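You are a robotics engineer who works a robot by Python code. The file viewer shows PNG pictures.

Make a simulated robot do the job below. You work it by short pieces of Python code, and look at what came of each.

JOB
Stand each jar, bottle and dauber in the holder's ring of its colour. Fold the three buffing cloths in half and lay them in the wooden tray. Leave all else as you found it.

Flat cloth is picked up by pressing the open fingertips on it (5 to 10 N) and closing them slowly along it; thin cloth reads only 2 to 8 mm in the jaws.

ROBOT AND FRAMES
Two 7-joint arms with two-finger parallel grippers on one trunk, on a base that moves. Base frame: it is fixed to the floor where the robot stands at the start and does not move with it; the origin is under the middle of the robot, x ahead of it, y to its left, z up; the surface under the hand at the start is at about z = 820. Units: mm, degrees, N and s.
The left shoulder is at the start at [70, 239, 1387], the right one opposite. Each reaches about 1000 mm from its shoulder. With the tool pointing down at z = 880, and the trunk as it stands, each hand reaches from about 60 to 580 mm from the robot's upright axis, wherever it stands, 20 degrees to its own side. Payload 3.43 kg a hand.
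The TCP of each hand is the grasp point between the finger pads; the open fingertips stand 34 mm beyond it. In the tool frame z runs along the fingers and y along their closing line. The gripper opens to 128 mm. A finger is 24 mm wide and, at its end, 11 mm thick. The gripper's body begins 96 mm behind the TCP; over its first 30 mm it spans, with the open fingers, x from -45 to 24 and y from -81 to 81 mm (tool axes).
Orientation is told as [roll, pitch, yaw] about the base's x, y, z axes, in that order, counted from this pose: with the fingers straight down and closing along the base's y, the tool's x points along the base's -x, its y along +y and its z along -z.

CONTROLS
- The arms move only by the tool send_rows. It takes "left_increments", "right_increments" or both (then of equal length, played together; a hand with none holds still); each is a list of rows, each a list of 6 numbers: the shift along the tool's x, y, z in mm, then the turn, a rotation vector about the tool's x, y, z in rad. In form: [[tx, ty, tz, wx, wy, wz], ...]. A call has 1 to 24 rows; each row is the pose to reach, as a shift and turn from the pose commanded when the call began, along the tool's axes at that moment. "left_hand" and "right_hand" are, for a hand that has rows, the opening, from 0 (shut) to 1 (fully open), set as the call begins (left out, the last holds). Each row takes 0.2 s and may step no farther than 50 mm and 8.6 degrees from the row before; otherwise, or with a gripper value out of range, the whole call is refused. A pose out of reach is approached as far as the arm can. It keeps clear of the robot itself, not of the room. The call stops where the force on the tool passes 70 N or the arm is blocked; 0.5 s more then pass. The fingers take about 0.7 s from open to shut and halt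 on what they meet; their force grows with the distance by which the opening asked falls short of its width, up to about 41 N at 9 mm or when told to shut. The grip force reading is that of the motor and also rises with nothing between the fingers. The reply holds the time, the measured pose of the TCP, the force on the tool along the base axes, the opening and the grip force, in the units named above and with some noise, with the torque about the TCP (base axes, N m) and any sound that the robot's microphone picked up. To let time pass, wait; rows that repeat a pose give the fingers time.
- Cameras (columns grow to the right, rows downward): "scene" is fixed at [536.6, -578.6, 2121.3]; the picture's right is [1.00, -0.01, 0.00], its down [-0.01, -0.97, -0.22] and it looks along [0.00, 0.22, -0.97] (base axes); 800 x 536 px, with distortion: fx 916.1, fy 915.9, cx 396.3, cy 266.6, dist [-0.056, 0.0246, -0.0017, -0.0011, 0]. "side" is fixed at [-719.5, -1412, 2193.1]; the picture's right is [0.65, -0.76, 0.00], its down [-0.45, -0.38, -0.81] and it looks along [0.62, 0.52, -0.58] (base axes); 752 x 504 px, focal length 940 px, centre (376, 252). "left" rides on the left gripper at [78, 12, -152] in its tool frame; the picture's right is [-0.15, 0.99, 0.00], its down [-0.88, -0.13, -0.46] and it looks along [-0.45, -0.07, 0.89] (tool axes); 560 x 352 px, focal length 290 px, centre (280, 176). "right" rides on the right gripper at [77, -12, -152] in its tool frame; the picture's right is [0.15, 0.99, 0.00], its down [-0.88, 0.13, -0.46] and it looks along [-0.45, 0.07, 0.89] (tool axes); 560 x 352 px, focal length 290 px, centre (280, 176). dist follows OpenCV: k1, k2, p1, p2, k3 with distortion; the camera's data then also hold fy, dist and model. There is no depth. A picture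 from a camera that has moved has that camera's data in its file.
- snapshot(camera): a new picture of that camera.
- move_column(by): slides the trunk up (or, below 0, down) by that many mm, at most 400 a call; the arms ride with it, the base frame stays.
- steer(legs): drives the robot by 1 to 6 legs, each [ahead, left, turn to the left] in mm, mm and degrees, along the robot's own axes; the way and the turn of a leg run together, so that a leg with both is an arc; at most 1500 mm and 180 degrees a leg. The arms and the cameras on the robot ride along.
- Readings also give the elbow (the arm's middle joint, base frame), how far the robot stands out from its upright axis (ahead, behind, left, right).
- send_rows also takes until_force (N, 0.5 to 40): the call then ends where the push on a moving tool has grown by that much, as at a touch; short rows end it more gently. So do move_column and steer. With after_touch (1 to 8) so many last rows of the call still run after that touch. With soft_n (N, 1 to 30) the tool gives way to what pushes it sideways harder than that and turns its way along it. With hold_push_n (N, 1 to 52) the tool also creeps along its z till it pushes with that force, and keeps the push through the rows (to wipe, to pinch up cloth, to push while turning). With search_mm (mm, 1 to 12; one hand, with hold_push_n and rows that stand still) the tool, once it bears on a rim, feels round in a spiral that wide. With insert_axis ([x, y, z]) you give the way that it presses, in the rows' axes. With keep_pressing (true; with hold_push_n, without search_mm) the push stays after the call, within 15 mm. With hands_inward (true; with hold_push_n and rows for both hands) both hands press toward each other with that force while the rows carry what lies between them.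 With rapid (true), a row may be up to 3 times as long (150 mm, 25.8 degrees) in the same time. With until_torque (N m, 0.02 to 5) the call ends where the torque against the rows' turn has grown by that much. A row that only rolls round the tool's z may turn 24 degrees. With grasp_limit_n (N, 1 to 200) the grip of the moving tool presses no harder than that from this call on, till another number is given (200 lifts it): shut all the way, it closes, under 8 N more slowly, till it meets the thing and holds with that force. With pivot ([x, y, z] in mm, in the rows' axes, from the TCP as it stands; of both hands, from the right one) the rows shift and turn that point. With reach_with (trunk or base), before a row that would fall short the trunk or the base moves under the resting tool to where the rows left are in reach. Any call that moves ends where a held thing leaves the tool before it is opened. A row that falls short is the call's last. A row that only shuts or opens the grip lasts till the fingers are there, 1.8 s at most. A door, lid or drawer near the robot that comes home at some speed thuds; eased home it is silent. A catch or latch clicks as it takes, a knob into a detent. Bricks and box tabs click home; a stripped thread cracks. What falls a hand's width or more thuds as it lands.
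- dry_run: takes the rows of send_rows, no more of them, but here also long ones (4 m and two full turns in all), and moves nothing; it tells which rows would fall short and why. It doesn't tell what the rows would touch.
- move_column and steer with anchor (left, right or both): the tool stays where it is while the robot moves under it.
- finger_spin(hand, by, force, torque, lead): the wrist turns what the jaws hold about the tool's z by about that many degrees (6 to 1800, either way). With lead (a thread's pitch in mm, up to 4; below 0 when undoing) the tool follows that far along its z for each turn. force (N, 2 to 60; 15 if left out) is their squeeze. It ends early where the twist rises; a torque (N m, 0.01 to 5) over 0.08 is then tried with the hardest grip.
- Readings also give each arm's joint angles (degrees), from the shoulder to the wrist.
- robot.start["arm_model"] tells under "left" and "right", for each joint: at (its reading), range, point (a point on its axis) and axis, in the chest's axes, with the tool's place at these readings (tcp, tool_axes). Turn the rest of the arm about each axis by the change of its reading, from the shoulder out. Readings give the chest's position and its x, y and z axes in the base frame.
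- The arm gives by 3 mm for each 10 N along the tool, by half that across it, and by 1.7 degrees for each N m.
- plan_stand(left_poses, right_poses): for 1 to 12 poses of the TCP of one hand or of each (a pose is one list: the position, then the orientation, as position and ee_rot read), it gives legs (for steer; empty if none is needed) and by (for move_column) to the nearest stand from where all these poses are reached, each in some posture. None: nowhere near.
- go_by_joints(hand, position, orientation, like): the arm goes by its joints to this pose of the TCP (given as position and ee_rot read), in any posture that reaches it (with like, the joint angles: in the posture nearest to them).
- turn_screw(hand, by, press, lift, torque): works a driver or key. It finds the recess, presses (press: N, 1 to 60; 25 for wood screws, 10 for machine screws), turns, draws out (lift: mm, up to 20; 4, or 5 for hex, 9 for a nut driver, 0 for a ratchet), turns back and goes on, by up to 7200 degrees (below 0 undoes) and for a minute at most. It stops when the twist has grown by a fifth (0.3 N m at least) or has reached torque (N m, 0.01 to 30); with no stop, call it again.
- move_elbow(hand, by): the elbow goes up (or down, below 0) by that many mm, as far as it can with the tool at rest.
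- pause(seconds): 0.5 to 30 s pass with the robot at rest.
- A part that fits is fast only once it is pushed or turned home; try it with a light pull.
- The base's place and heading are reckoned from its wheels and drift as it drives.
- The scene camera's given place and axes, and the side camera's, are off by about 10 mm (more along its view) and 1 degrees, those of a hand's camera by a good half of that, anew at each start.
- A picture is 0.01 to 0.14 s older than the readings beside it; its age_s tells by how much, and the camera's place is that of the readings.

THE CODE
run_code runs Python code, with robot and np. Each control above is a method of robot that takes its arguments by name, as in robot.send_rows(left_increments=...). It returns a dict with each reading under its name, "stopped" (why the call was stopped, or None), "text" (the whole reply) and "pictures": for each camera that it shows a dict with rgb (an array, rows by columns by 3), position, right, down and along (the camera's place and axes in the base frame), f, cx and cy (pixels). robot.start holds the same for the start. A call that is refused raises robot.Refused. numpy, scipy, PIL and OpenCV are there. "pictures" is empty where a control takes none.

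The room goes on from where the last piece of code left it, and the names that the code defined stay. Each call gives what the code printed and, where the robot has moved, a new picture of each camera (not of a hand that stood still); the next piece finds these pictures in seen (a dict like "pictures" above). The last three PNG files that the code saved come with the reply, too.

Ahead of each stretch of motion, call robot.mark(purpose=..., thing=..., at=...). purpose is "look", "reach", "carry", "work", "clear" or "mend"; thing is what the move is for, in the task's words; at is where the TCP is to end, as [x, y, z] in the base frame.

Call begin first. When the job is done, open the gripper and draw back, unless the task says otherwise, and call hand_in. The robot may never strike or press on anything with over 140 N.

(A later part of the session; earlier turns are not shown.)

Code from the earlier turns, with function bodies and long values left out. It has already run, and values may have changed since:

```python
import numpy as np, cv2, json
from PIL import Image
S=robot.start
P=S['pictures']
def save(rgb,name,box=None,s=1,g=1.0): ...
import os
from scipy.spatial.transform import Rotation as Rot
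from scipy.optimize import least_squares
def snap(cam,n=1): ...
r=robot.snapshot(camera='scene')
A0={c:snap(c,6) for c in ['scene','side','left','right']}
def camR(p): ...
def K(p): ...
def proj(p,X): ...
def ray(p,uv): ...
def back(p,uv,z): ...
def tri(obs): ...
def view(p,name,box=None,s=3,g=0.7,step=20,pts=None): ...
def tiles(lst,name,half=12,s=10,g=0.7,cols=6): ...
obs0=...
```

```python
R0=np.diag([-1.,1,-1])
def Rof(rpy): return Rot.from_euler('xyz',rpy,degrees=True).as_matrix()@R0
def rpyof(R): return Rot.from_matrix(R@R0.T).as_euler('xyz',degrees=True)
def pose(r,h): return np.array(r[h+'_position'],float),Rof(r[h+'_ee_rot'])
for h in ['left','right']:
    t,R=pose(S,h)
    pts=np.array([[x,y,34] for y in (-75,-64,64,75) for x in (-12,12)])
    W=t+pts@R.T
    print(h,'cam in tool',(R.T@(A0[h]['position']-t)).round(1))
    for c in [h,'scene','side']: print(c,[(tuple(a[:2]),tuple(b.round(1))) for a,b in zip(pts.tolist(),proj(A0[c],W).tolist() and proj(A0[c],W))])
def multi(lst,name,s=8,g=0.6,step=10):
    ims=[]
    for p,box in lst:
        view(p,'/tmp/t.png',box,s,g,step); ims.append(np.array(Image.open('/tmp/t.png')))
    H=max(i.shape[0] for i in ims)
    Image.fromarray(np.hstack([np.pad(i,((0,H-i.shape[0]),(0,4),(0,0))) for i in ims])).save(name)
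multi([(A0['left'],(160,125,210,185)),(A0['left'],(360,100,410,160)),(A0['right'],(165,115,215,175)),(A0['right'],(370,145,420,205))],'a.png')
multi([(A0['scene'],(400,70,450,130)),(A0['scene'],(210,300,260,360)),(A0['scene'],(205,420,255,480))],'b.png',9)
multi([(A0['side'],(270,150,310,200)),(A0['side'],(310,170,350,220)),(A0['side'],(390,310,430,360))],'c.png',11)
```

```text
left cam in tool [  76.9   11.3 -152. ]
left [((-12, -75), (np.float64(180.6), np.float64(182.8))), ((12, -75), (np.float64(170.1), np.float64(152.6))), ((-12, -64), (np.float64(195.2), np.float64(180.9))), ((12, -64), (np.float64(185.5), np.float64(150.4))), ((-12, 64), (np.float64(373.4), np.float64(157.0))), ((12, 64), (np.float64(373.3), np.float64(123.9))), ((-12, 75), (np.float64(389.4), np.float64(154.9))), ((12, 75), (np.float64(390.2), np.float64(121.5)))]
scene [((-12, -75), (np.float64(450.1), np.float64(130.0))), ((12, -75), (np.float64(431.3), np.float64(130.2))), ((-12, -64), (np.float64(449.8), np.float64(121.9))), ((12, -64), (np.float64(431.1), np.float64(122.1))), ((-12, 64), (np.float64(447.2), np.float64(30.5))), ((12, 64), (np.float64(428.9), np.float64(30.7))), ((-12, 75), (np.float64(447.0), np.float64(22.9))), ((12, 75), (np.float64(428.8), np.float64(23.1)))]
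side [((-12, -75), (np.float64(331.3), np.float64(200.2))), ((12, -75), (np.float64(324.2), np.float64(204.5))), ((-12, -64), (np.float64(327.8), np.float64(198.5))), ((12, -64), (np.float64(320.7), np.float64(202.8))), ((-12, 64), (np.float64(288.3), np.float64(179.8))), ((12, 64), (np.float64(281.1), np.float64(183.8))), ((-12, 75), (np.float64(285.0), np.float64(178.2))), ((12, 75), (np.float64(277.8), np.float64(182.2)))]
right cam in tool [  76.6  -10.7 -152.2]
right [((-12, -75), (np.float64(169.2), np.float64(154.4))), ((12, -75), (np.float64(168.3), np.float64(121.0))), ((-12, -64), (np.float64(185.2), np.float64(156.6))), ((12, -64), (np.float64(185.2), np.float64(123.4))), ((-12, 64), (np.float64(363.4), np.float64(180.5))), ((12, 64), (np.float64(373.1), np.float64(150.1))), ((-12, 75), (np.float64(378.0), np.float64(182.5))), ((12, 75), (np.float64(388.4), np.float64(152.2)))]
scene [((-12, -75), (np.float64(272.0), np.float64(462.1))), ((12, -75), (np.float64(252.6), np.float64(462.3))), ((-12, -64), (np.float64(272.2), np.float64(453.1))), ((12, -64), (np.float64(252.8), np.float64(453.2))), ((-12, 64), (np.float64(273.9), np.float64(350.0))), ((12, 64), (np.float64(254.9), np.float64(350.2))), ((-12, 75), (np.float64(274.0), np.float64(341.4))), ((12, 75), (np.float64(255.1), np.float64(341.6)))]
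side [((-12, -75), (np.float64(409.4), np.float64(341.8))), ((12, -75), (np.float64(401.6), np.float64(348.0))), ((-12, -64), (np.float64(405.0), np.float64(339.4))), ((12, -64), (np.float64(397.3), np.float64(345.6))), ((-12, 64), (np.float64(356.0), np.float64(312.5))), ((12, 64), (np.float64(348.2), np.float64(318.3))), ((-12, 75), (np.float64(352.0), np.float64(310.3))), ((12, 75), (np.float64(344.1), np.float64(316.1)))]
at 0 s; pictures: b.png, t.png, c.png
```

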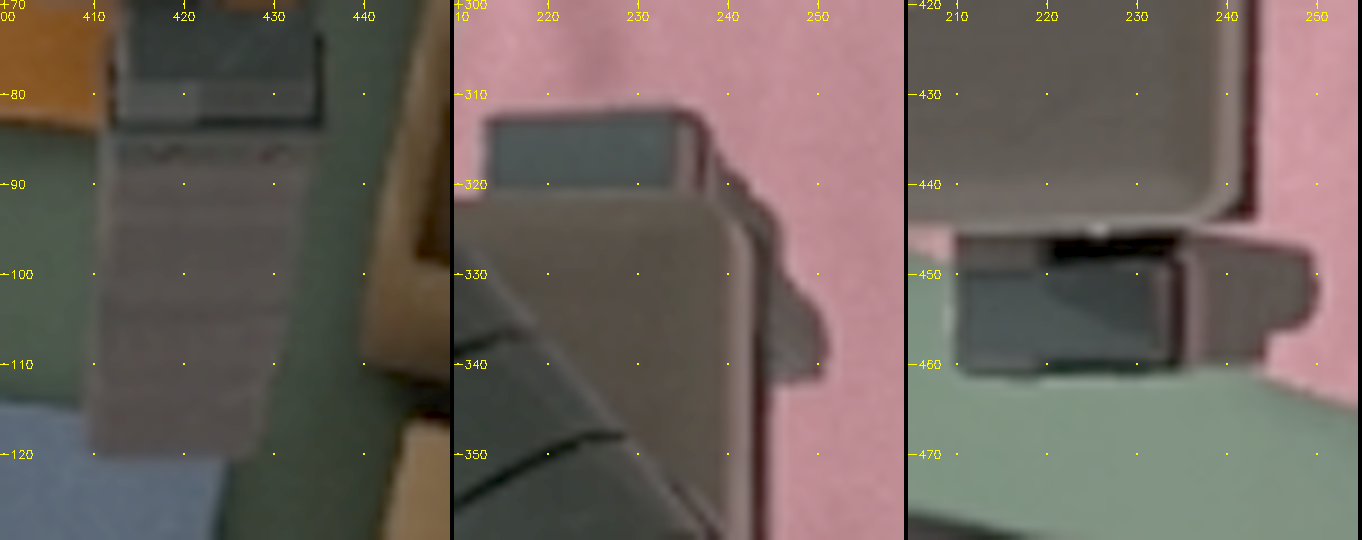

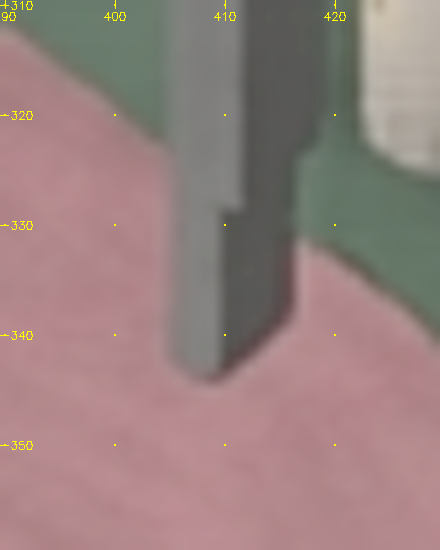

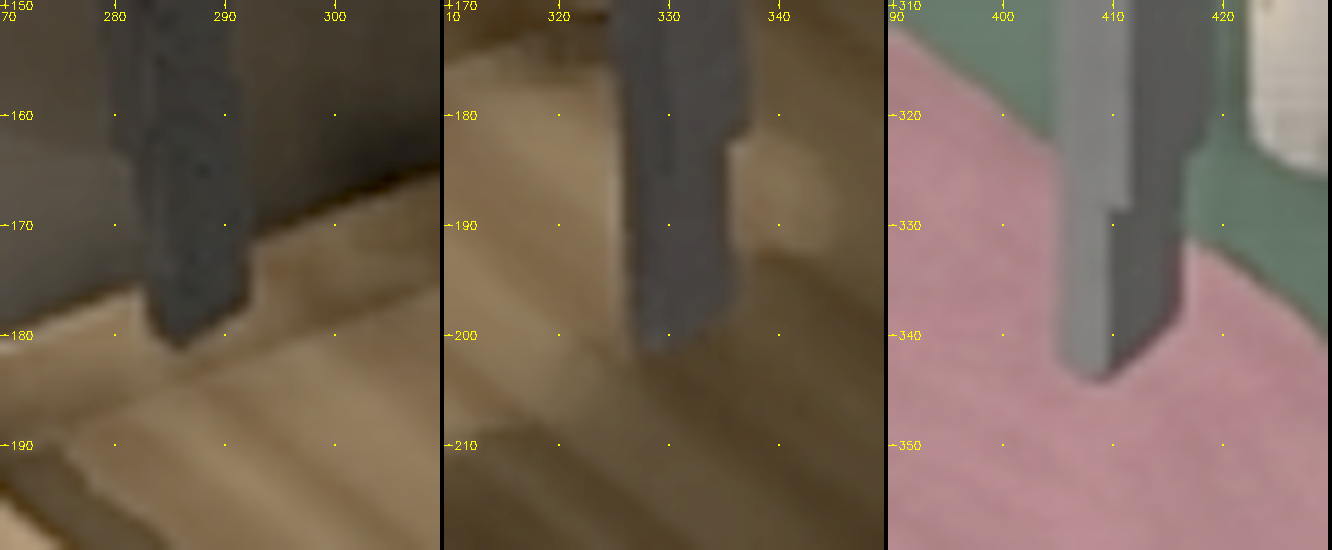

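```python
def view_arr(p,box=None,s=3,g=0.7,step=20,pts=None):
    import io
    class B(io.BytesIO): name='x.png'
    b=B(); view(p,b,box,s,g,step,pts); b.seek(0); return np.array(Image.open(b))
def multi(lst,name,s=8,g=0.6,step=10):
    ims=[view_arr(e[0],e[1],s,g,step,e[2] if len(e)>2 else None) for e in lst]
    H=max(i.shape[0] for i in ims)
    Image.fromarray(np.hstack([np.pad(i,((0,H-i.shape[0]),(0,4),(0,0))) for i in ims])).save(name)
multi([(A0['left'],(160,125,210,185)),(A0['left'],(360,100,410,160)),(A0['right'],(165,115,215,175)),(A0['right'],(370,145,420,205))],'a.png')
scr={'left':[(63.5,276.3),(150.7,268.3),(379.5,246.7),(481,237)],'right':[(91.5,297.7),(205.5,308),(459,331),(554,339)]}
tiles([(c,A0[c],uv) for c in scr for uv in scr[c]],'b.png',half=16,s=8,cols=4)
```

```text
at 0 s; pictures: a.png, b.png
```

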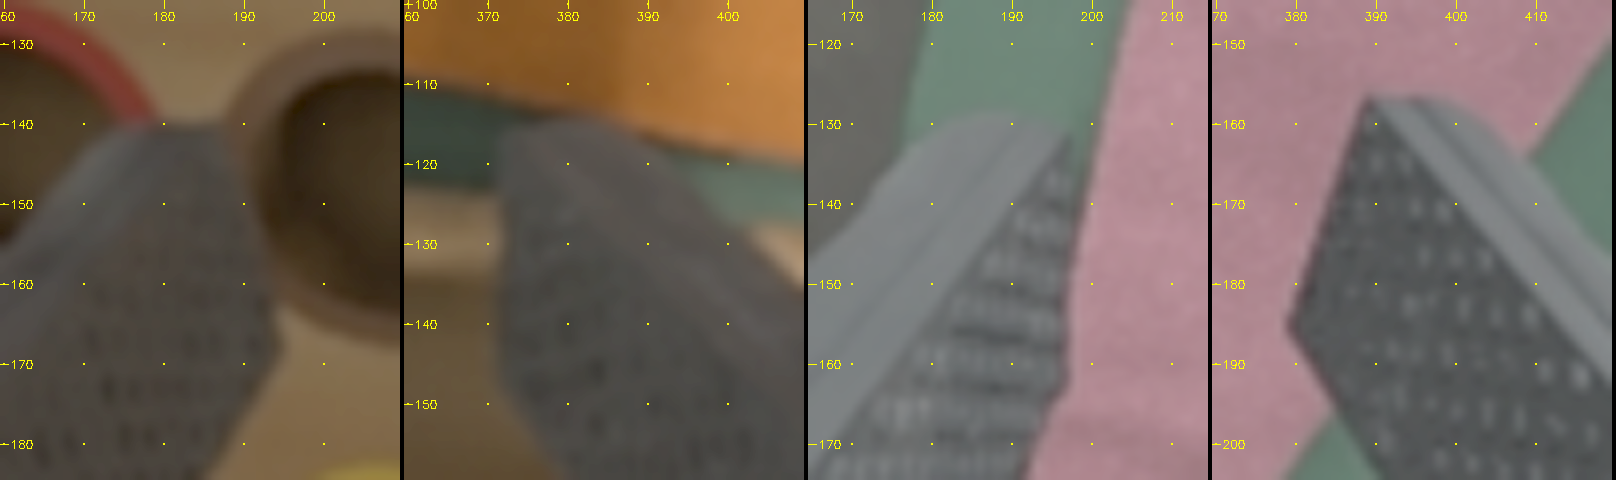

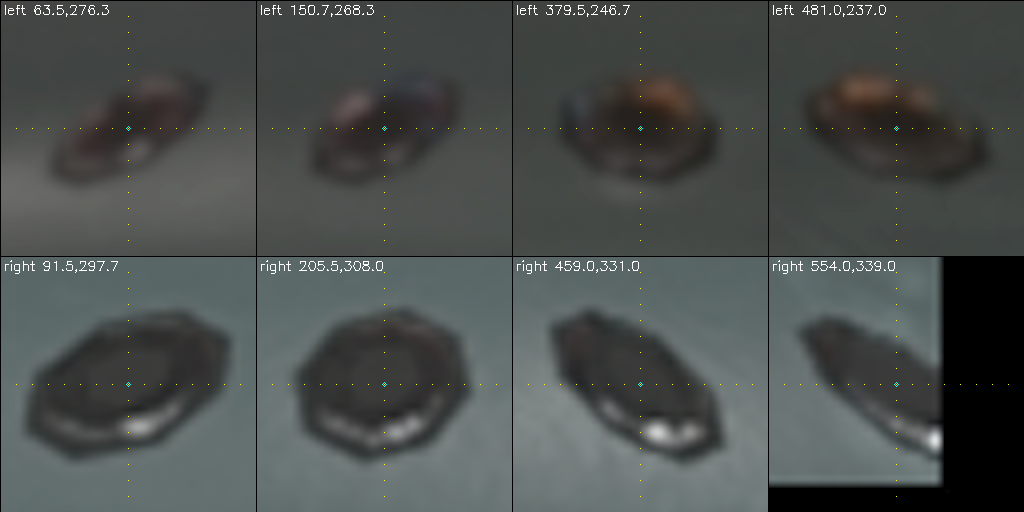

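```python
from scipy.ndimage import map_coordinates, gaussian_filter
CAL={c:np.zeros(6) for c in ['scene','side','left','right']}
def ortho(R):
    U,_,V=np.linalg.svd(R); return U@V
def corr(p,cam,d=None):
    d=CAL[cam] if d is None else d
    R=ortho(camR(p)); q=dict(p)
    q['position']=np.array(p['position'])+R.T@d[:3]
    Rn=Rot.from_rotvec(np.radians(d[3:])).as_matrix()@R
    q['right'],q['down'],q['along']=Rn
    return q
PIC={c+'0':(c,A0[c]) for c in A0}
OBS=[] # (pic, point name, uv, sigma)
fix={('BA','scene'):(219.3,236.3),('BA','right'):(509.5,85.3),('BB','scene'):(389,276.3),('BB','left'):(100.3,83.3),('BD','scene'):(262,79.5),('OA','scene'):(266.8,52),('H1','right'):(364.7,270),('H1','scene'):(408.6,294),('H1','left'):(77,110.3),('H2','left'):(285.5,129.3),('H2','scene'):(445,117),('H3','scene'):(545.2,136.5),('PA','scene'):(214,267),('PC','scene'):(345,482),('PB','left'):(65.7,82.9)}
for k,o in obs0.items():
    for c,uv in o.items(): OBS.append((c+'0',k,fix.get((k,c),uv),0.6))
TOBS=[] # (pic, hand pose, tool point, uv, sigma)
Lp,Rp=pose(S,'left'),pose(S,'right')
for pic,hp,lst,sg in [('left0',Lp,[((1,-64),(187,140)),((-1,-64),(195,168)),((1,64),(371.3,116)),((-1,64),(371.3,146))],0.8),
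 ('right0',Rp,[((1,-64),(197.5,130.5)),((-1,-64),(197,162)),((1,64),(389,156)),((-1,64),(378.7,185))],0.7),
 ('scene0',Lp,[((-1,-74),(428,120.5)),((1,-74),(409,120.5))],1.2),
 ('scene0',Rp,[((-1,64),(251,342)),((-1,-64),(250,447.5)),((-1,-75),(250,456.5))],1.2),
 ('side0',Lp,[((1,64),(286,181.5)),((-1,64),(293,177)),((1,-75),(330,202.5)),((-1,-75),(336.3,198))],1.0),
 ('side0',Rp,[((1,-75),(409.5,344.7)),((-1,-75),(416.3,338.6)),((1,-64),(405,342.5))],0.8)]:
    for tp,uv in lst: TOBS.append((pic,hp,tp,uv,sg))
ZT=['PA','PB','PC','BA','BB','BD','OA']; ZH=['H1','H2','H3','H4']
CIRC=[] # (pic, centre name, radius name, pts, sigma)
PT={}; EX={'zt':822.,'zh':850.,'wx':11.5,'tz':33.5,'sx':25.,'sz':-105.,'s1':30.,'s2':55.}
PRI={'zt':(822,5),'wx':(11.5,0.7),'tz':(33.5,0.7)}
EXTRA=[]
def bundle(verbose=True):
    names=sorted({o[1] for o in OBS}|{o[1] for o in CIRC})
    for n in names:
        if n not in PT: PT[n]=tri([(corr(PIC[o[0]][1],PIC[o[0]][0]),o[2]) for o in OBS if o[1]==n])[0]
    cams=list(CAL); ex=list(EX)
    x0=np.r_[np.concatenate([CAL[c] for c in cams]),[EX[e] for e in ex],np.concatenate([PT[n] for n in names])]
    def un(x):
        return {c:x[6*i:6*i+6] for i,c in enumerate(cams)},dict(zip(ex,x[24:24+len(ex)])),dict(zip(names,x[24+len(ex):].reshape(-1,3)))
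    def res(x,rep=False):
        C,E,X=un(x); pc={k:corr(p,c,C[c]) for k,(c,p) in PIC.items()}; r=[]
        for c in cams:
            r+=list(C[c]/(np.array([10,10,18,1,1,1]) if c in('scene','side') else np.array([5,5,8,.7,.7,.7])))
        for k,(m,s) in PRI.items(): r.append((E[k]-m)/s)
        for pic,n,uv,sg in OBS:
            e=proj(pc[pic],X[n])[0]-uv; r+=list(e/sg)
            if rep and np.abs(e).max()>1: print('  ',pic,n,e.round(1))
        for pic,(t,R),tp,uv,sg in TOBS:
            e=proj(pc[pic],t+R@np.array([tp[0]*E['wx'],tp[1],E['tz']]))[0]-uv; r+=list(e/sg)
            if rep and np.abs(e).max()>1: print('  T',pic,tp,e.round(1))
        for h,(t,R) in [('left',Lp),('right',Rp)]:
            for y,uv,sg in zip([-E['s2'],-E['s1'],E['s1'],E['s2']],scr[h],[1,1,1,1.5]):
                e=proj(pc[h+'0'],t+R@np.array([E['sx'],y,E['sz']]))[0]-uv; r+=list(e/sg)
                if rep and np.abs(e).max()>1: print('  S',h,round(y),e.round(1))
        for pic,n,rn,pts,sg in CIRC:
            p=pc[pic]; W=back(p,pts,X[n][2]); d=W[:,:2]-X[n][:2]; a=d/np.linalg.norm(d,axis=1)[:,None]
            Q=np.c_[X[n][:2]+a*E[rn],np.full(len(a),X[n][2])]
            q=proj(p,Q); q2=proj(p,Q+np.c_[-a[:,1],a[:,0],0*a[:,0]]*0.1); tg=q2-q; tg/=np.linalg.norm(tg,axis=1)[:,None]
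            e=(pts-q)[:,0]*tg[:,1]-(pts-q)[:,1]*tg[:,0]; r+=list(e/sg)
            if rep and np.std(e)+abs(np.mean(e))>0.6: print('  C',pic,n,np.mean(e).round(2),np.std(e).round(2))
        for n in ZT: r.append((X[n][2]-E['zt'])/1.5)
        for n in ZH: r.append((X[n][2]-E['zh'])/0.5)
        for f in EXTRA: r+=list(f(C,E,X))
        return np.array(r)
    s=least_squares(res,x0,loss='soft_l1',f_scale=2.,max_nfev=40)
    C,E,X=un(s.x); CAL.update(C); EX.update(E); PT.update(X)
    if verbose:
        res(s.x,True); cov=np.sqrt(np.diag(np.linalg.pinv(s.jac.T@s.jac))); Cs,Es,Xs=un(cov)
        print('cost',s.cost,len(s.fun))
        for c in cams: print(c,C[c].round(2),Cs[c].round(2))
        print({k:(round(float(v),1),round(float(Es[k]),1)) for k,v in E.items()})
        for n in names: print(n,X[n].round(1),Xs[n].round(1))
bundle()
```

```text
T scene0 (-1, 64) [-0.4  1.4]
cost 14.705046988955834 152
scene [ 1.47 -1.34  8.62  0.56 -1.29 -0.25] [5.7  5.55 2.54 0.25 0.27 0.12]
side [-0.63 -5.22  1.87  0.33  0.36 -0.74] [6.32 6.82 6.02 0.19 0.18 0.16]
left [ 1.34  7.22 -4.07  0.25  0.14  0.97] [0.49 0.92 0.84 0.24 0.15 0.12]
right [-10.26  -4.77   3.78   0.18  -0.2   -0.4 ] [0.66 0.88 0.84 0.23 0.16 0.11]
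{'zt': (821.4, 1.4), 'zh': (842.3, 1.6), 'wx': (11.2, 0.2), 'tz': (33.5, 0.7), 'sx': (21.5, 1.3), 'sz': (-103.5, 1.4), 's1': (29.2, 0.6), 's2': (53.1, 1.1)}
BA [ 314.8 -244.8  821.9] [0.9 1.1 1.7]
BB [ 560.1 -308.1  820.7] [1.1 0.7 1.5]
BD [374.2  -2.5 821.2] [1.3 1.6 1.9]
H1 [ 586.8 -338.8  842.2] [1.  0.7 1.5]
H2 [646.7 -73.9 842.3] [1.1 0.9 1.7]
H3 [ 793.7 -106.4  842.3] [1.6 1.1 1.7]
H4 [ 734.4 -370.4  842.4] [1.4 1.  1.6]
OA [380.9  42.7 822.2] [1.4 1.7 2. ]
PA [ 308.7 -291.   821.2] [0.9 1.  1.7]
PB [ 553.6 -353.4  820.3] [1.1 0.7 1.5]
PC [ 494.8 -596.5  822.3] [1.1 0.9 1.6]
at 0 s; pictures: none, as the robot has not moved
```

```python
def cp(k): c,p=PIC[k]; return corr(p,c)
def edgepts(p,C,r,dr=3.,n=36,a0=0,a1=360,sig=0.6,minq=0):
    img=p.get('f32',p['rgb']).astype(np.float32); img=(img/255.)**0.7*255
    out=[];Q=[]
    for a in np.radians(np.linspace(a0,a1,n,endpoint=(a1-a0)<360)):
        rs=np.linspace(r-dr,r+dr,41)
        uv=proj(p,np.c_[C[0]+rs*np.cos(a),C[1]+rs*np.sin(a),np.full(41,C[2])])
        prof=np.stack([map_coordinates(img[...,k],[uv[:,1],uv[:,0]],order=1,mode='nearest') for k in range(3)],1)
        L=np.linalg.norm(uv[-1]-uv[0]); st=L/40
        from scipy.ndimage import gaussian_filter1d
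        g=np.linalg.norm(gaussian_filter1d(prof,sig/st,axis=0,order=1,mode='nearest'),axis=1)/st
        i=np.argmax(g)
        if 2<i<38 and g[i]>minq: out.append(uv[i]);Q.append(g[i])
    return np.array(out)
def fitcirc(p,pts,z,r=None):
    W=back(p,pts,z)[:,:2]
    f=lambda x:np.linalg.norm(W-x[:2],axis=1)-(x[2] if r is None else r)
    s=least_squares(f,np.r_[W.mean(0),20.],loss='cauchy',f_scale=0.4)
    return s.x,f(s.x)
def circ(C,r,n=40):
    a=np.linspace(0,2*np.pi,n,endpoint=False); return np.c_[C[0]+r*np.cos(a),C[1]+r*np.sin(a),np.full(n,C[2])]
ringpx={'black':((465.5,145.5),29),'brown':((457,187),29),'red':((448.5,230),29),'blue':((439.7,273.3),29),'white':((516.3,156),25.5),'yellow':((508.5,197.5),22),'purple':((500.5,240.3),22),'green':((492.3,283.8),25.5)}
ps=cp('scene0'); pl=cp('left0'); RING={}; allp=[]; allpl=[]
for k,(uv,r) in ringpx.items():
    C=back(ps,uv,843)[0]
    for it in range(2):
        pts=edgepts(ps,C,r,3.5); x,e=fitcirc(ps,pts,843); C=np.r_[x[:2],843]; r=x[2]
    RING[k]=(C,r,pts[np.abs(e)<0.8]); allp+=list(pts)
    s=f"{k} {x.round(1)} {np.median(np.abs(e)):.2f} n={len(pts)}"
    if k in('black','blue','white','yellow','brown'):
        pts=edgepts(pl,C,r,3.5); x,e=fitcirc(pl,pts,843); s+=f"   left {x.round(1)} {np.median(np.abs(e)):.2f}"; allpl+=list(pts)
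        RING[k]+=(pts[np.abs(e)<0.8],)
    print(s)
view(ps,'a.png',(400,105,560,325),6,0.7,0,allp); view(pl,'b.png',(70,100,295,230),6,0.7,0,allpl)
```

```text
black [ 674.8 -118.3   29.6] 0.03 n=36   left [ 674.5 -119.7   29. ] 0.08
brown [ 660.3 -181.8   29.7] 0.13 n=36   left [ 659.9 -183.    29.3] 0.15
red [ 645.8 -245.4   29.6] 0.04 n=36
blue [ 631.3 -309.    29.6] 0.05 n=36   left [ 631.1 -309.8   29.1] 0.06
white [ 749.2 -135.2   26. ] 0.14 n=36   left [ 748.6 -136.6   26.2] 0.08
yellow [ 734.7 -198.6   21.9] 0.15 n=36   left [ 734. -200.   22.] 0.11
purple [ 720.1 -262.3   21.7] 0.14 n=36
green [ 705.6 -325.9   25.6] 0.03 n=36
at 0 s; pictures: a.png, b.png
```

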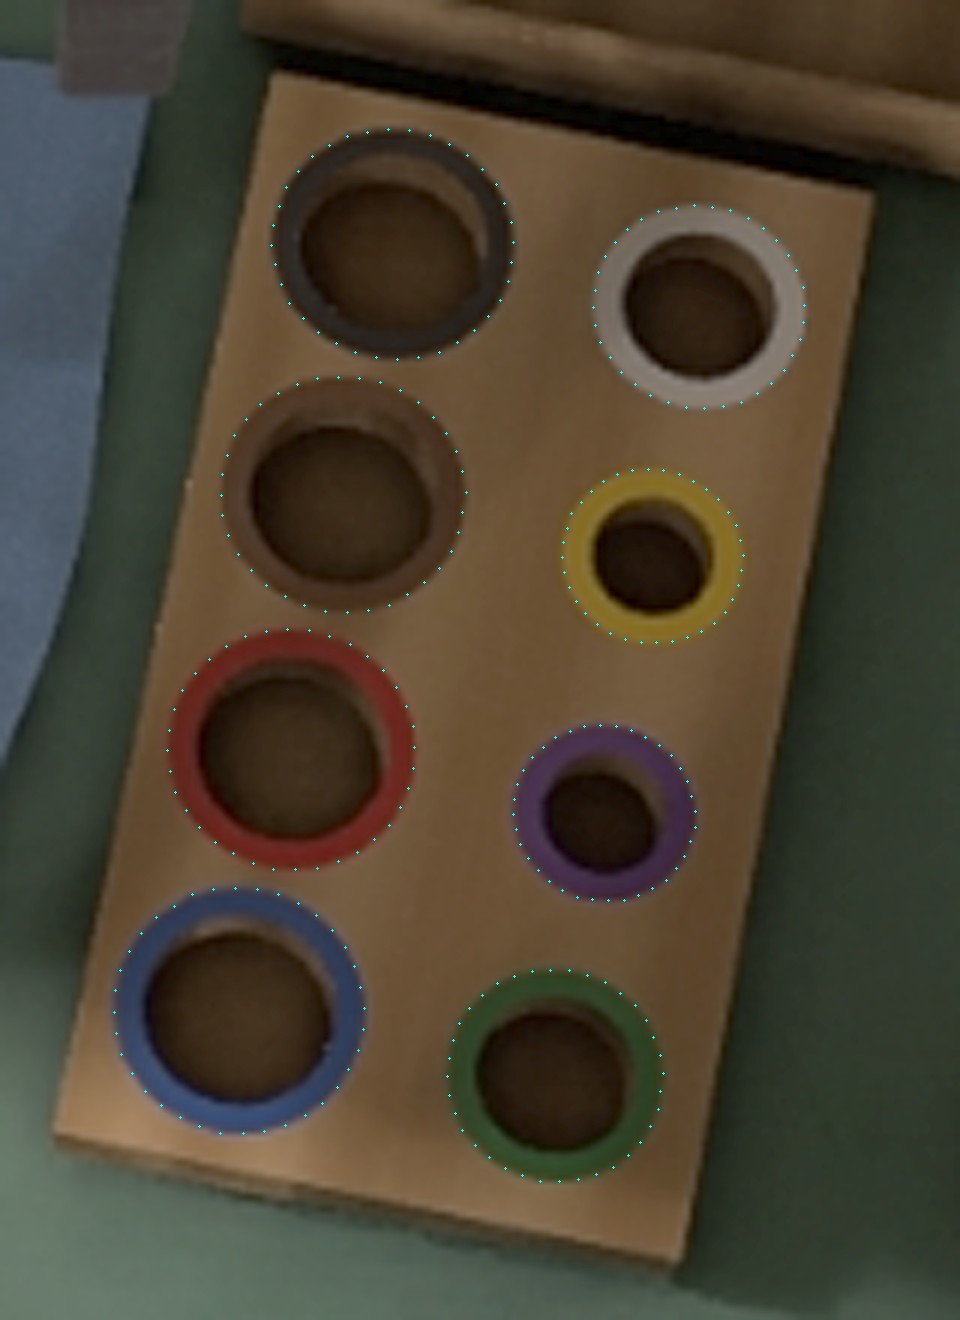

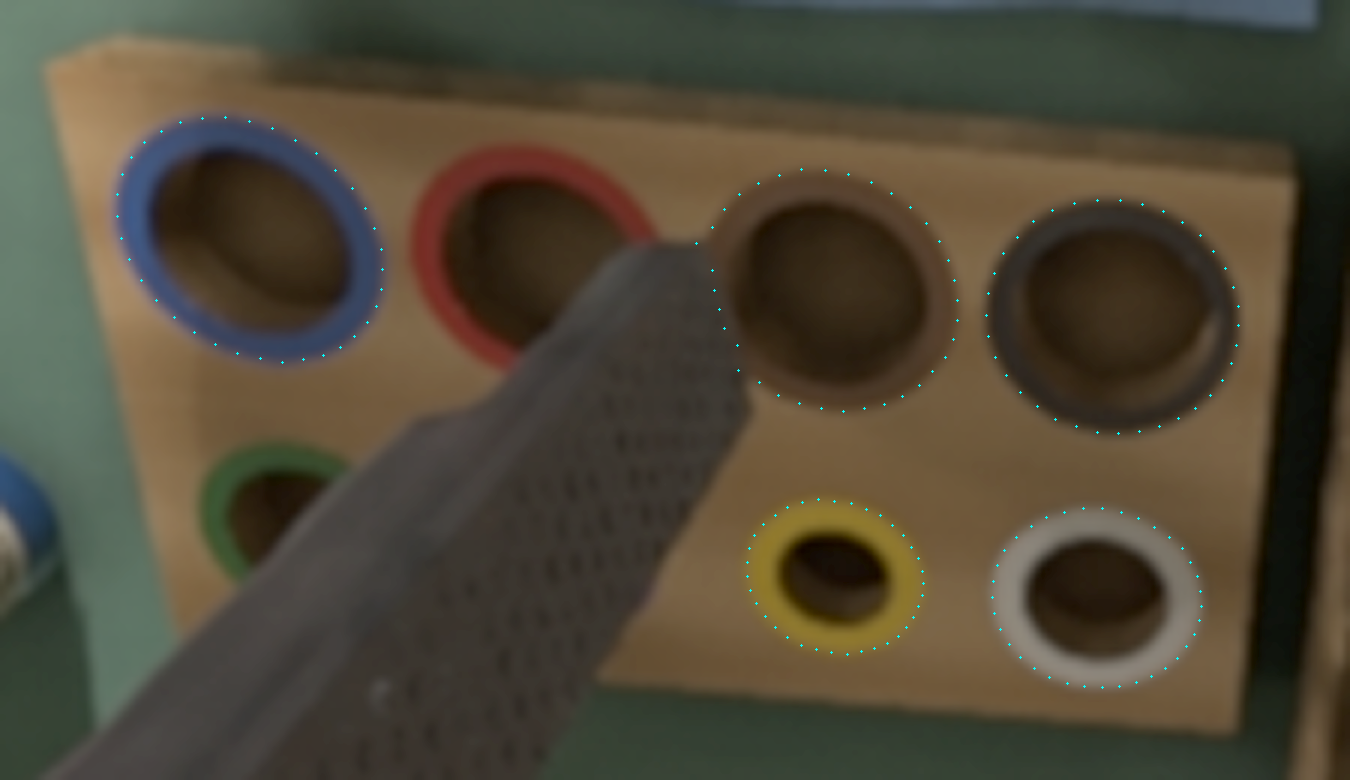

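```python
EX.update({'rJ':29.5,'rB':25.8,'rD':21.8,'zr':843.})
rn={'black':'rJ','brown':'rJ','red':'rJ','blue':'rJ','white':'rB','green':'rB','yellow':'rD','purple':'rD'}
CIRC.clear()
for k,v in RING.items():
    PT['r_'+k]=v[0].copy()
    CIRC.append(('scene0','r_'+k,rn[k],v[2][::3],0.6))
    if len(v)>3 and k!='brown': CIRC.append(('left0','r_'+k,rn[k],v[3][::3],0.6))
EXTRA.append(lambda C,E,X:[(X['r_'+k][2]-E['zr'])/0.2 for k in rn]+[(E['zr']-E['zh']-0.5)/0.7])
bundle()
ps=cp('scene0'); pd=cp('side0'); pl=cp('left0')
tops={'white':((413.7,361),(431.3,284.2)),'blue':((493.6,353.5),(455.7,276.8)),'brown':((547.8,420),(506.5,278.2)),'green':((598.2,346.5),(489.3,233.6)),'red':((587.5,294),(462,237.8)),'purple':((616.8,243),(450,212)),'black':((617.6,201),(431.3,210)),'yellow':((599.8,144.5),(402,195))}
for k,(a,b) in tops.items():
    X,e=tri([(ps,a),(pd,b)]); print(k,X.round(1),e)
tiles([(k,ps,a) for k,(a,b) in tops.items()],'a.png',half=30,s=6,cols=4,g=0.55)
tiles([(k,pd,(b[0],b[1]+15)) for k,(a,b) in tops.items()],'b.png',half=30,s=6,cols=4,g=0.55)
```

```text
T scene0 (-1, -74) [-0.5 -1.2]
  T scene0 (1, -74) [ 0.8 -1. ]
  T scene0 (-1, 64) [-0.5  1.5]
cost 23.116615897480585 305
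scene [ 5.04 -2.83 10.99  0.65 -1.11 -0.31] [5.19 5.41 2.32 0.24 0.24 0.11]
side [-0.76 -5.34  3.62  0.33  0.35 -0.75] [6.28 6.77 5.96 0.19 0.18 0.16]
left [ 1.43  7.49 -4.22  0.18  0.17  0.99] [0.47 0.83 0.84 0.21 0.14 0.1 ]
right [-10.31  -4.55   3.67   0.12  -0.2   -0.41] [0.65 0.82 0.84 0.21 0.16 0.11]
{'zt': (821.7, 1.4), 'zh': (842.6, 1.5), 'wx': (11.2, 0.2), 'tz': (33.5, 0.7), 'sx': (21.3, 1.2), 'sz': (-103.6, 1.3), 's1': (29.2, 0.6), 's2': (53.2, 1.1), 'rJ': (29.4, 0.1), 'rB': (25.9, 0.2), 'rD': (21.8, 0.2), 'zr': (843.5, 1.4)}
BA [ 314.6 -245.1  822.3] [0.8 1.1 1.7]
BB [ 559.7 -308.4  820.8] [1.  0.7 1.5]
BD [374.1  -3.5 821.5] [1.2 1.5 1.9]
H1 [ 586.4 -339.   842.4] [1.  0.7 1.5]
H2 [646.2 -74.4 842.5] [1.1 0.9 1.5]
H3 [ 792.8 -107.1  842.6] [1.4 1.  1.5]
H4 [ 733.5 -370.9  842.7] [1.3 1.  1.5]
OA [380.8  41.7 822.5] [1.3 1.6 2. ]
PA [ 308.5 -291.2  821.5] [0.8 1.  1.7]
PB [ 553.2 -353.7  820.5] [1.  0.7 1.4]
PC [ 494.3 -596.5  822.7] [1.  0.8 1.6]
r_black [ 674.  -119.6  843.5] [0.9 0.6 1.4]
r_blue [ 630.7 -309.6  843.5] [0.9 0.6 1.4]
r_brown [ 659.6 -182.9  843.5] [1.  0.7 1.5]
r_green [ 704.7 -326.5  843.5] [1.  0.7 1.5]
r_purple [ 719.1 -263.1  843.5] [1.  0.7 1.5]
r_red [ 645.  -246.1  843.5] [0.9 0.6 1.5]
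r_white [ 748.1 -136.5  843.5] [1.1 0.7 1.5]
r_yellow [ 733.5 -199.8  843.5] [1.1 0.6 1.4]
white [ 587.9 -442.7  925.2] [array([-0.1, -0.1]), array([0.1, 0. ])]
blue [ 699.2 -429.1  872.3] [array([0. , 0.1]), array([-0.1, -0. ])]
brown [ 769.3 -520.9  871. ] [array([0.4, 0.5]), array([-0.4, -0. ])]
green [ 831.3 -428.2  921.2] [array([-0.1, -0.1]), array([0.1, 0. ])]
red [ 833.1 -349.5  873.1] [array([0.2, 0.2]), array([-0.1, -0. ])]
purple [ 871.5 -284.1  901. ] [array([0. , 0.1]), array([-0., -0.])]
black [ 885.3 -215.9  871.4] [array([0.1, 0.2]), array([-0.1, -0. ])]
yellow [ 858.2 -141.8  900.3] [array([0.2, 0.3]), array([-0.2, -0. ])]
at 0 s; pictures: a.png, b.png
```

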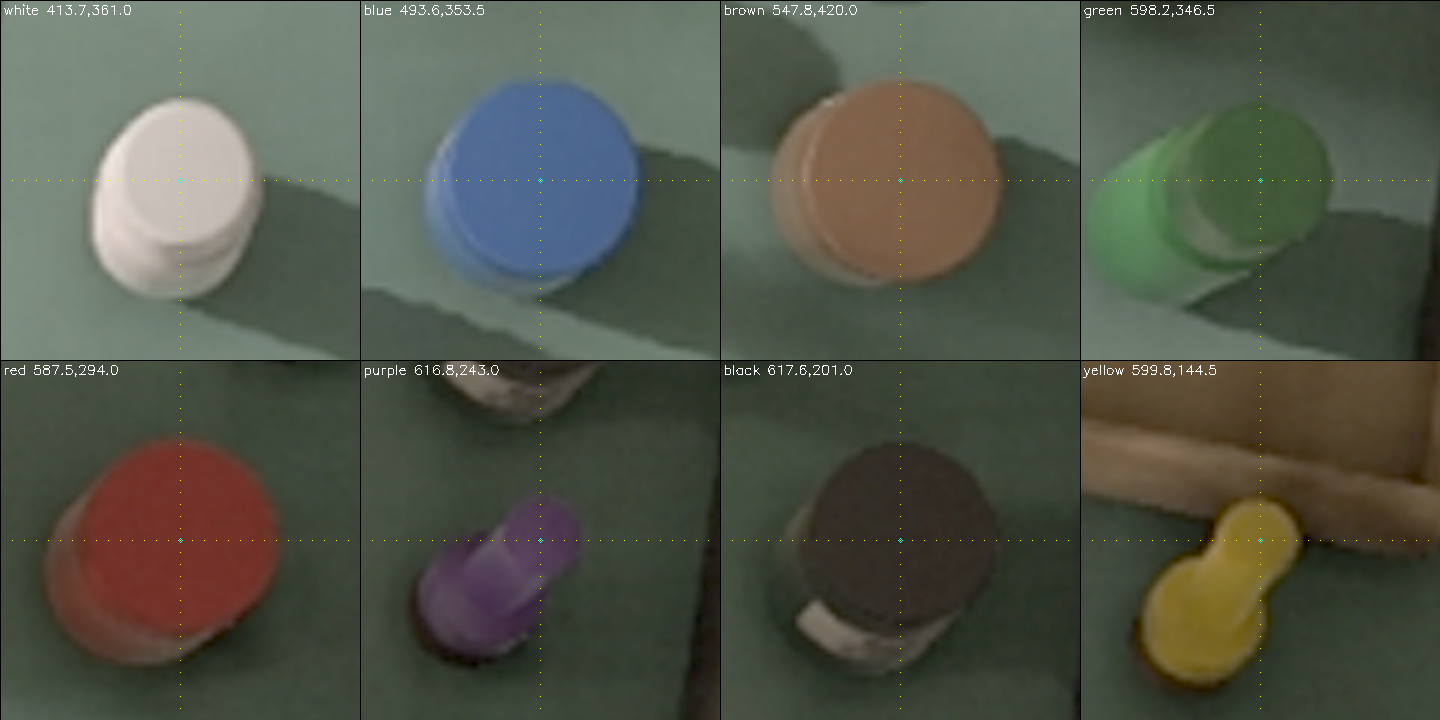

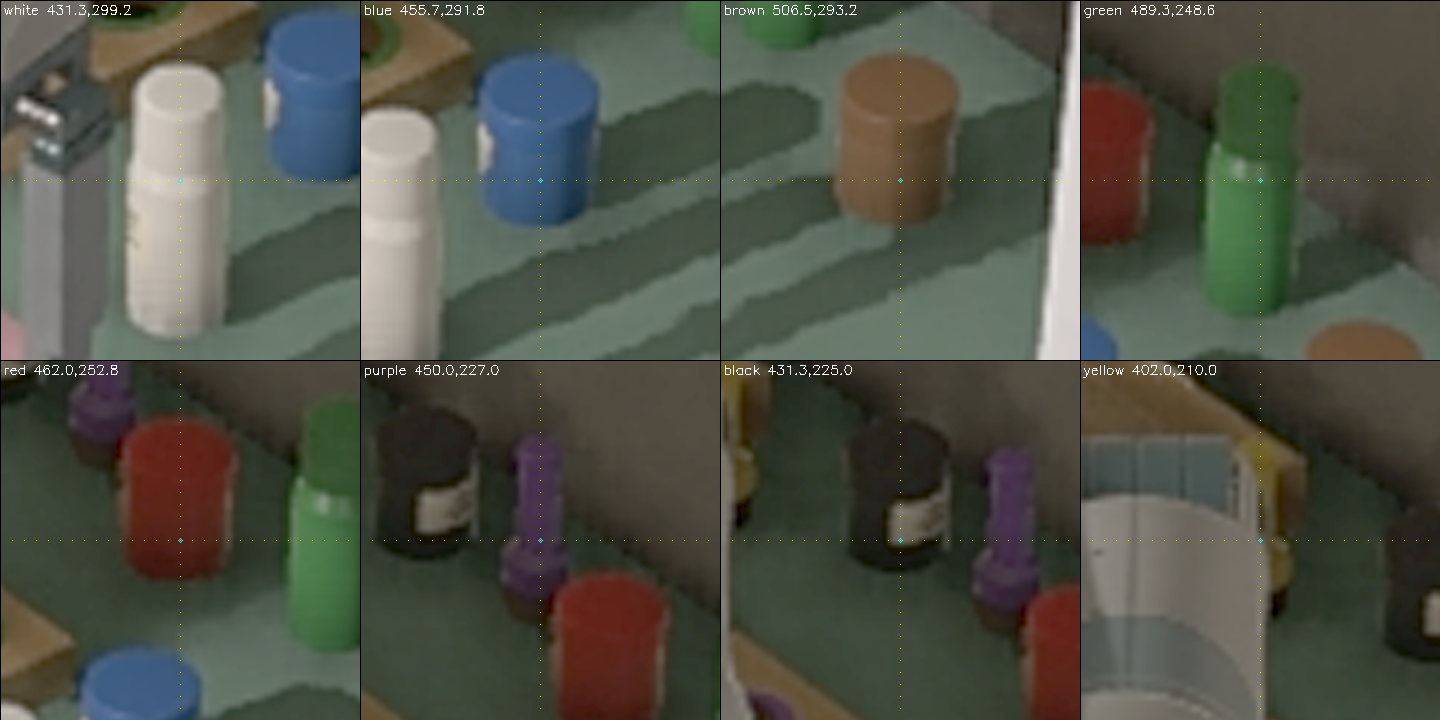

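```python
ITEM={}
H={'white':923,'green':923,'purple':900.5,'yellow':900.5}
ap=[];apd=[]
for k,(a,b) in tops.items():
    z=H.get(k,872.); r={'white':16,'green':16,'purple':9.5,'yellow':9.5}.get(k,22.5)
    C=back(ps,a,z)[0]
    for it in range(2):
        pts=edgepts(ps,C,r,2.5,a0=-60,a1=140); x,e=fitcirc(ps,pts,z); C=np.r_[x[:2],z]; r=x[2]
    print(k,x.round(1),np.median(np.abs(e)).round(2),len(pts))
    ITEM[k]=C
    rb={'white':17.5,'green':17.5,'purple':13.5,'yellow':13.5}.get(k,21.5)
    M=np.r_[circ(C,r,24),circ([C[0],C[1],820.5],rb,24)]
    ap+=list(proj(ps,M)); apd+=list(proj(pd,M))
for k in rn:
    C=PT['r_'+k]; r={'rJ':23,'rB':18.5,'rD':14.7}[rn[k]]
    pts=edgepts(ps,C,r,2.); x,e=fitcirc(ps,pts,C[2]); print('inner',k,x.round(1),np.median(np.abs(e)).round(2))
view(ps,'a.png',(390,125,650,450),4.5,0.55,0,ap); view(pd,'b.png',(390,185,530,335),8,0.55,0,apd)
f=lambda p,uv,z:back(p,uv,z).round(0).tolist()
print('table far edge',f(ps,[(662,160),(640,300),(622,400),(603,530),(680,5)],820.5))
print('table near edge',f(ps,[(273,5),(235,160),(156,464),(400,512)],820.5))
print('table left',f(pl,[(520,140),(555,65)],820.5), f(pd,[(159.5,232),(350,419),(528,352)],820.5))
print('orange',f(pl,[(323,104.5),(501.5,125)],822),f(pd,[(169,233.5),(216,280)],822))
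print('blue',f(pl,[(289,104)],822),'pink',f(ps,[(176,441)],822),f(pd,[(354,411.5)],822))
for o in [[(ps,(440.5,109.5)),(pl,(298.5,124))],[(pl,(525,145.5)),(pd,(257,187))],[(ps,(634,139)),(pd,(409.5,197.5))]]:
    print('tray',tri(o))
```

```text
white [ 588.4 -440.6   15.1] 0.12 36
blue [ 699.6 -427.9   22.1] 0.25 36
brown [ 769.4 -519.7   21.9] 0.22 35
green [ 831.1 -427.3   15.8] 0.19 36
red [ 833.6 -347.7   22.3] 0.12 36
purple [ 872.3 -282.2    9. ] 0.17 36
black [ 886.3 -214.5   22.7] 0.25 36
yellow [ 857.4 -141.     9.4] 0.11 36
inner black [ 674.2 -119.4   23. ] 0.17
inner brown [ 659.8 -182.8   23. ] 0.21
inner red [ 645.1 -246.2   22.8] 0.12
inner blue [ 630.7 -309.4   22.8] 0.11
inner white [ 748.2 -136.4   18.7] 0.05
inner green [ 704.7 -326.4   18.8] 0.16
inner yellow [ 733.8 -199.7   14.8] 0.09
inner purple [ 719.2 -263.2   14.7] 0.14
table far edge [[971.0, -138.0, 820.0], [921.0, -350.0, 820.0], [885.0, -493.0, 820.0], [847.0, -670.0, 820.0], [1022.0, 115.0, 820.0]]
table near edge [[389.0, 120.0, 820.0], [335.0, -130.0, 820.0], [233.0, -568.0, 820.0], [568.0, -639.0, 820.0]]
table left [[712.0, 254.0, 820.0], [613.0, 273.0, 820.0]] [[428.0, 310.0, 820.0], [247.0, -502.0, 820.0], [639.0, -669.0, 820.0]]
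orange [[625.0, -20.0, 822.0], [685.0, 222.0, 822.0]] [[438.0, 284.0, 822.0], [382.0, 44.0, 822.0]]
blue [[618.0, -66.0, 822.0]] pink [[260.0, -537.0, 822.0]] [[266.0, -496.0, 822.0]]
tray (array([642.8383526 , -57.05878392, 830.47671142]), [array([ 1.3, -0.9]), array([-1. , -1.4])])
tray (array([708.20274228, 239.32781509, 847.60744791]), [array([-0.9,  0.3]), array([-0.4, -0.1])])
tray (array([ 922.67349947, -115.56720647,  849.72566618]), [array([0.1, 0.2]), array([-0.1, -0. ])])
at 0 s; pictures: a.png, b.png
```

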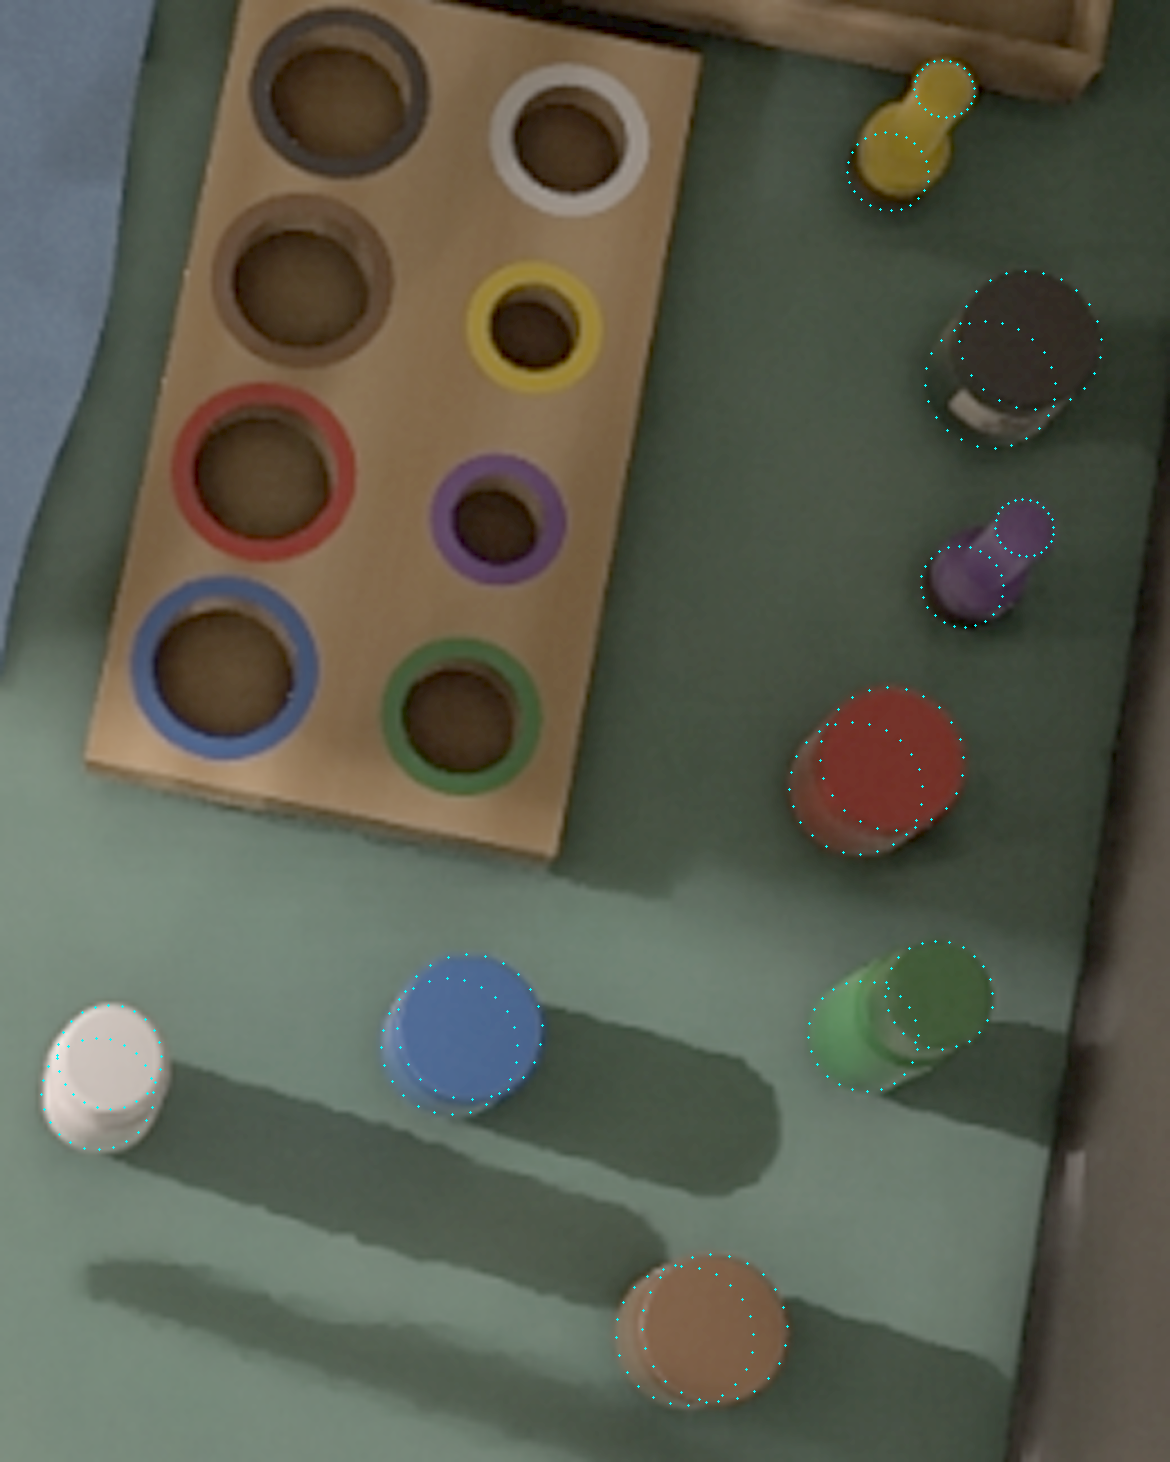

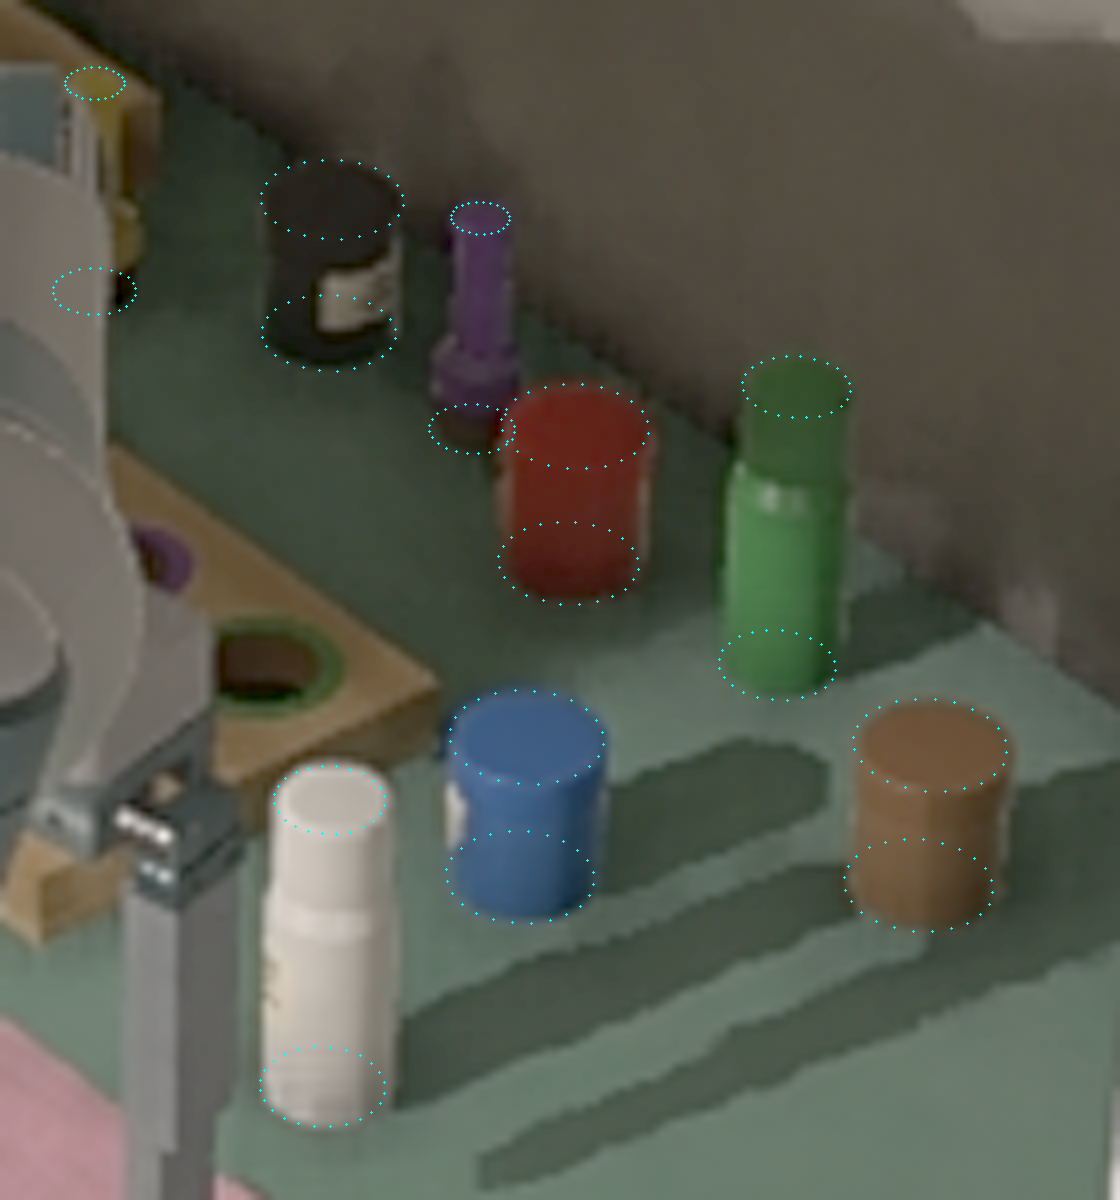

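```python
TH=np.radians(-12.85); U=np.array([np.cos(TH),np.sin(TH),0]); V=np.array([-np.sin(TH),np.cos(TH),0]); Z=np.array([0,0,1.])
def uv_(X): X=np.array(X,float); return np.stack([X@U,X@V,X[...,2]],-1)
def W_(u,v,z): return u*U+v*V+z*Z
for k in ITEM: print(k,uv_(ITEM[k]).round(1),uv_(PT['r_'+k]).round(1))
def rel(t0,R0_,t,R): return list(R0_.T@(np.array(t)-t0))+list(Rot.from_matrix(R0_.T@R).as_rotvec())
for k in ['white','blue','brown','red','black']:
    t=ITEM[k].copy(); t[2]=885
    r=robot.dry_run(right_increments=[rel(*Rp,t,Rof([0,0,-12.85]))]); print(k,r['text'])
poses=[list(ITEM[k][:2])+[885,0,0,-12.85] for k in ITEM]+[list(PT['r_'+k][:2])+[885,0,0,-12.85] for k in ['blue','black','white','green']]
print(robot.plan_stand(right_poses=[[float(x) for x in p] for p in poses]))
print('left wall foot',uv_(back(ps,[(0,28),(120,53),(255,77)],0)).round(0))
print('base',back(ps,[(75,75),(172,75),(240,130),(65,315),(175,315),(90,135),(88,250),(25,250)],300).round(0))
print('fan',uv_(back(ps,[(160,545),(160,466),(242,520)],0)).round(0))
view(A0['side'],'a.png',None,2,0.6,40)
```

```text
white [ 671.6 -298.7  923. ] [759.7  33.3 843.5]
blue [ 777.2 -261.6  872. ] [ 683.7 -161.6  843.5]
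brown [ 865.7 -335.6  872. ] [683.7 -31.6 843.5]
green [ 905.3 -231.8  923. ] [ 759.7 -161.6  843.5]
red [ 890.1 -153.6  872. ] [683.6 -96.5 843.5]
purple [913.2 -81.1 900.5] [759.6 -96.6 843.5]
black [911.8 -12.  872. ] [683.7  33.3 843.5]
yellow [867.3  53.2 900.5] [759.6 -31.6 843.5]
white every row is in reach
blue every row is in reach
brown right hand would fall short: row 1 (row 1: joint 7 at its end (1 is at the shoulder); short by 45.0 mm and 1.0 degrees; the last pose is in reach with the trunk moved by -100.0 mm; with reach_with the robot looks for a place from which the rows are in reach)
red right hand would fall short: row 1 (row 1: joint 7 at its end (1 is at the shoulder); short by 50.0 mm and 1.0 degrees; the last pose is in reach with the trunk moved by -250.0 mm; with reach_with the robot looks for a place from which the rows are in reach)
black right hand would fall short: row 1 (row 1: the arm is stretched; short by 100.0 mm and 2.0 degrees; no clear posture reaches the last pose from here; it does with the base 200.0 mm ahead and 0.0 to the left; with reach_with the robot looks for a place from which the rows are in reach)
{'stopped': None, 'text': 'legs: [[150.0, 0.0, 0.0], [0.0, 0.0, 15.0]]\nby: -100.0', 'legs': [[150.0, 0.0, 0.0], [0.0, 0.0, 15.0]], 'by': -100.0, 'pictures': {}}
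left wall foot [[-496.  411.    0.]
 [-182.  407.    0.]
 [ 162.  414.    0.]]
base [[ -91.  245.  300.]
 [ 115.  241.  300.]
 [ 262.  115.  300.]
 [ -83. -270.  300.]
 [ 138. -274.  300.]
 [ -52.  109.  300.]
 [ -43. -137.  300.]
 [-172. -135.  300.]]
fan [[ 215. -712.    0.]
 [ 172. -544.    0.]
 [ 380. -621.    0.]]
at 0 s; pictures: scene, side, a.png
```

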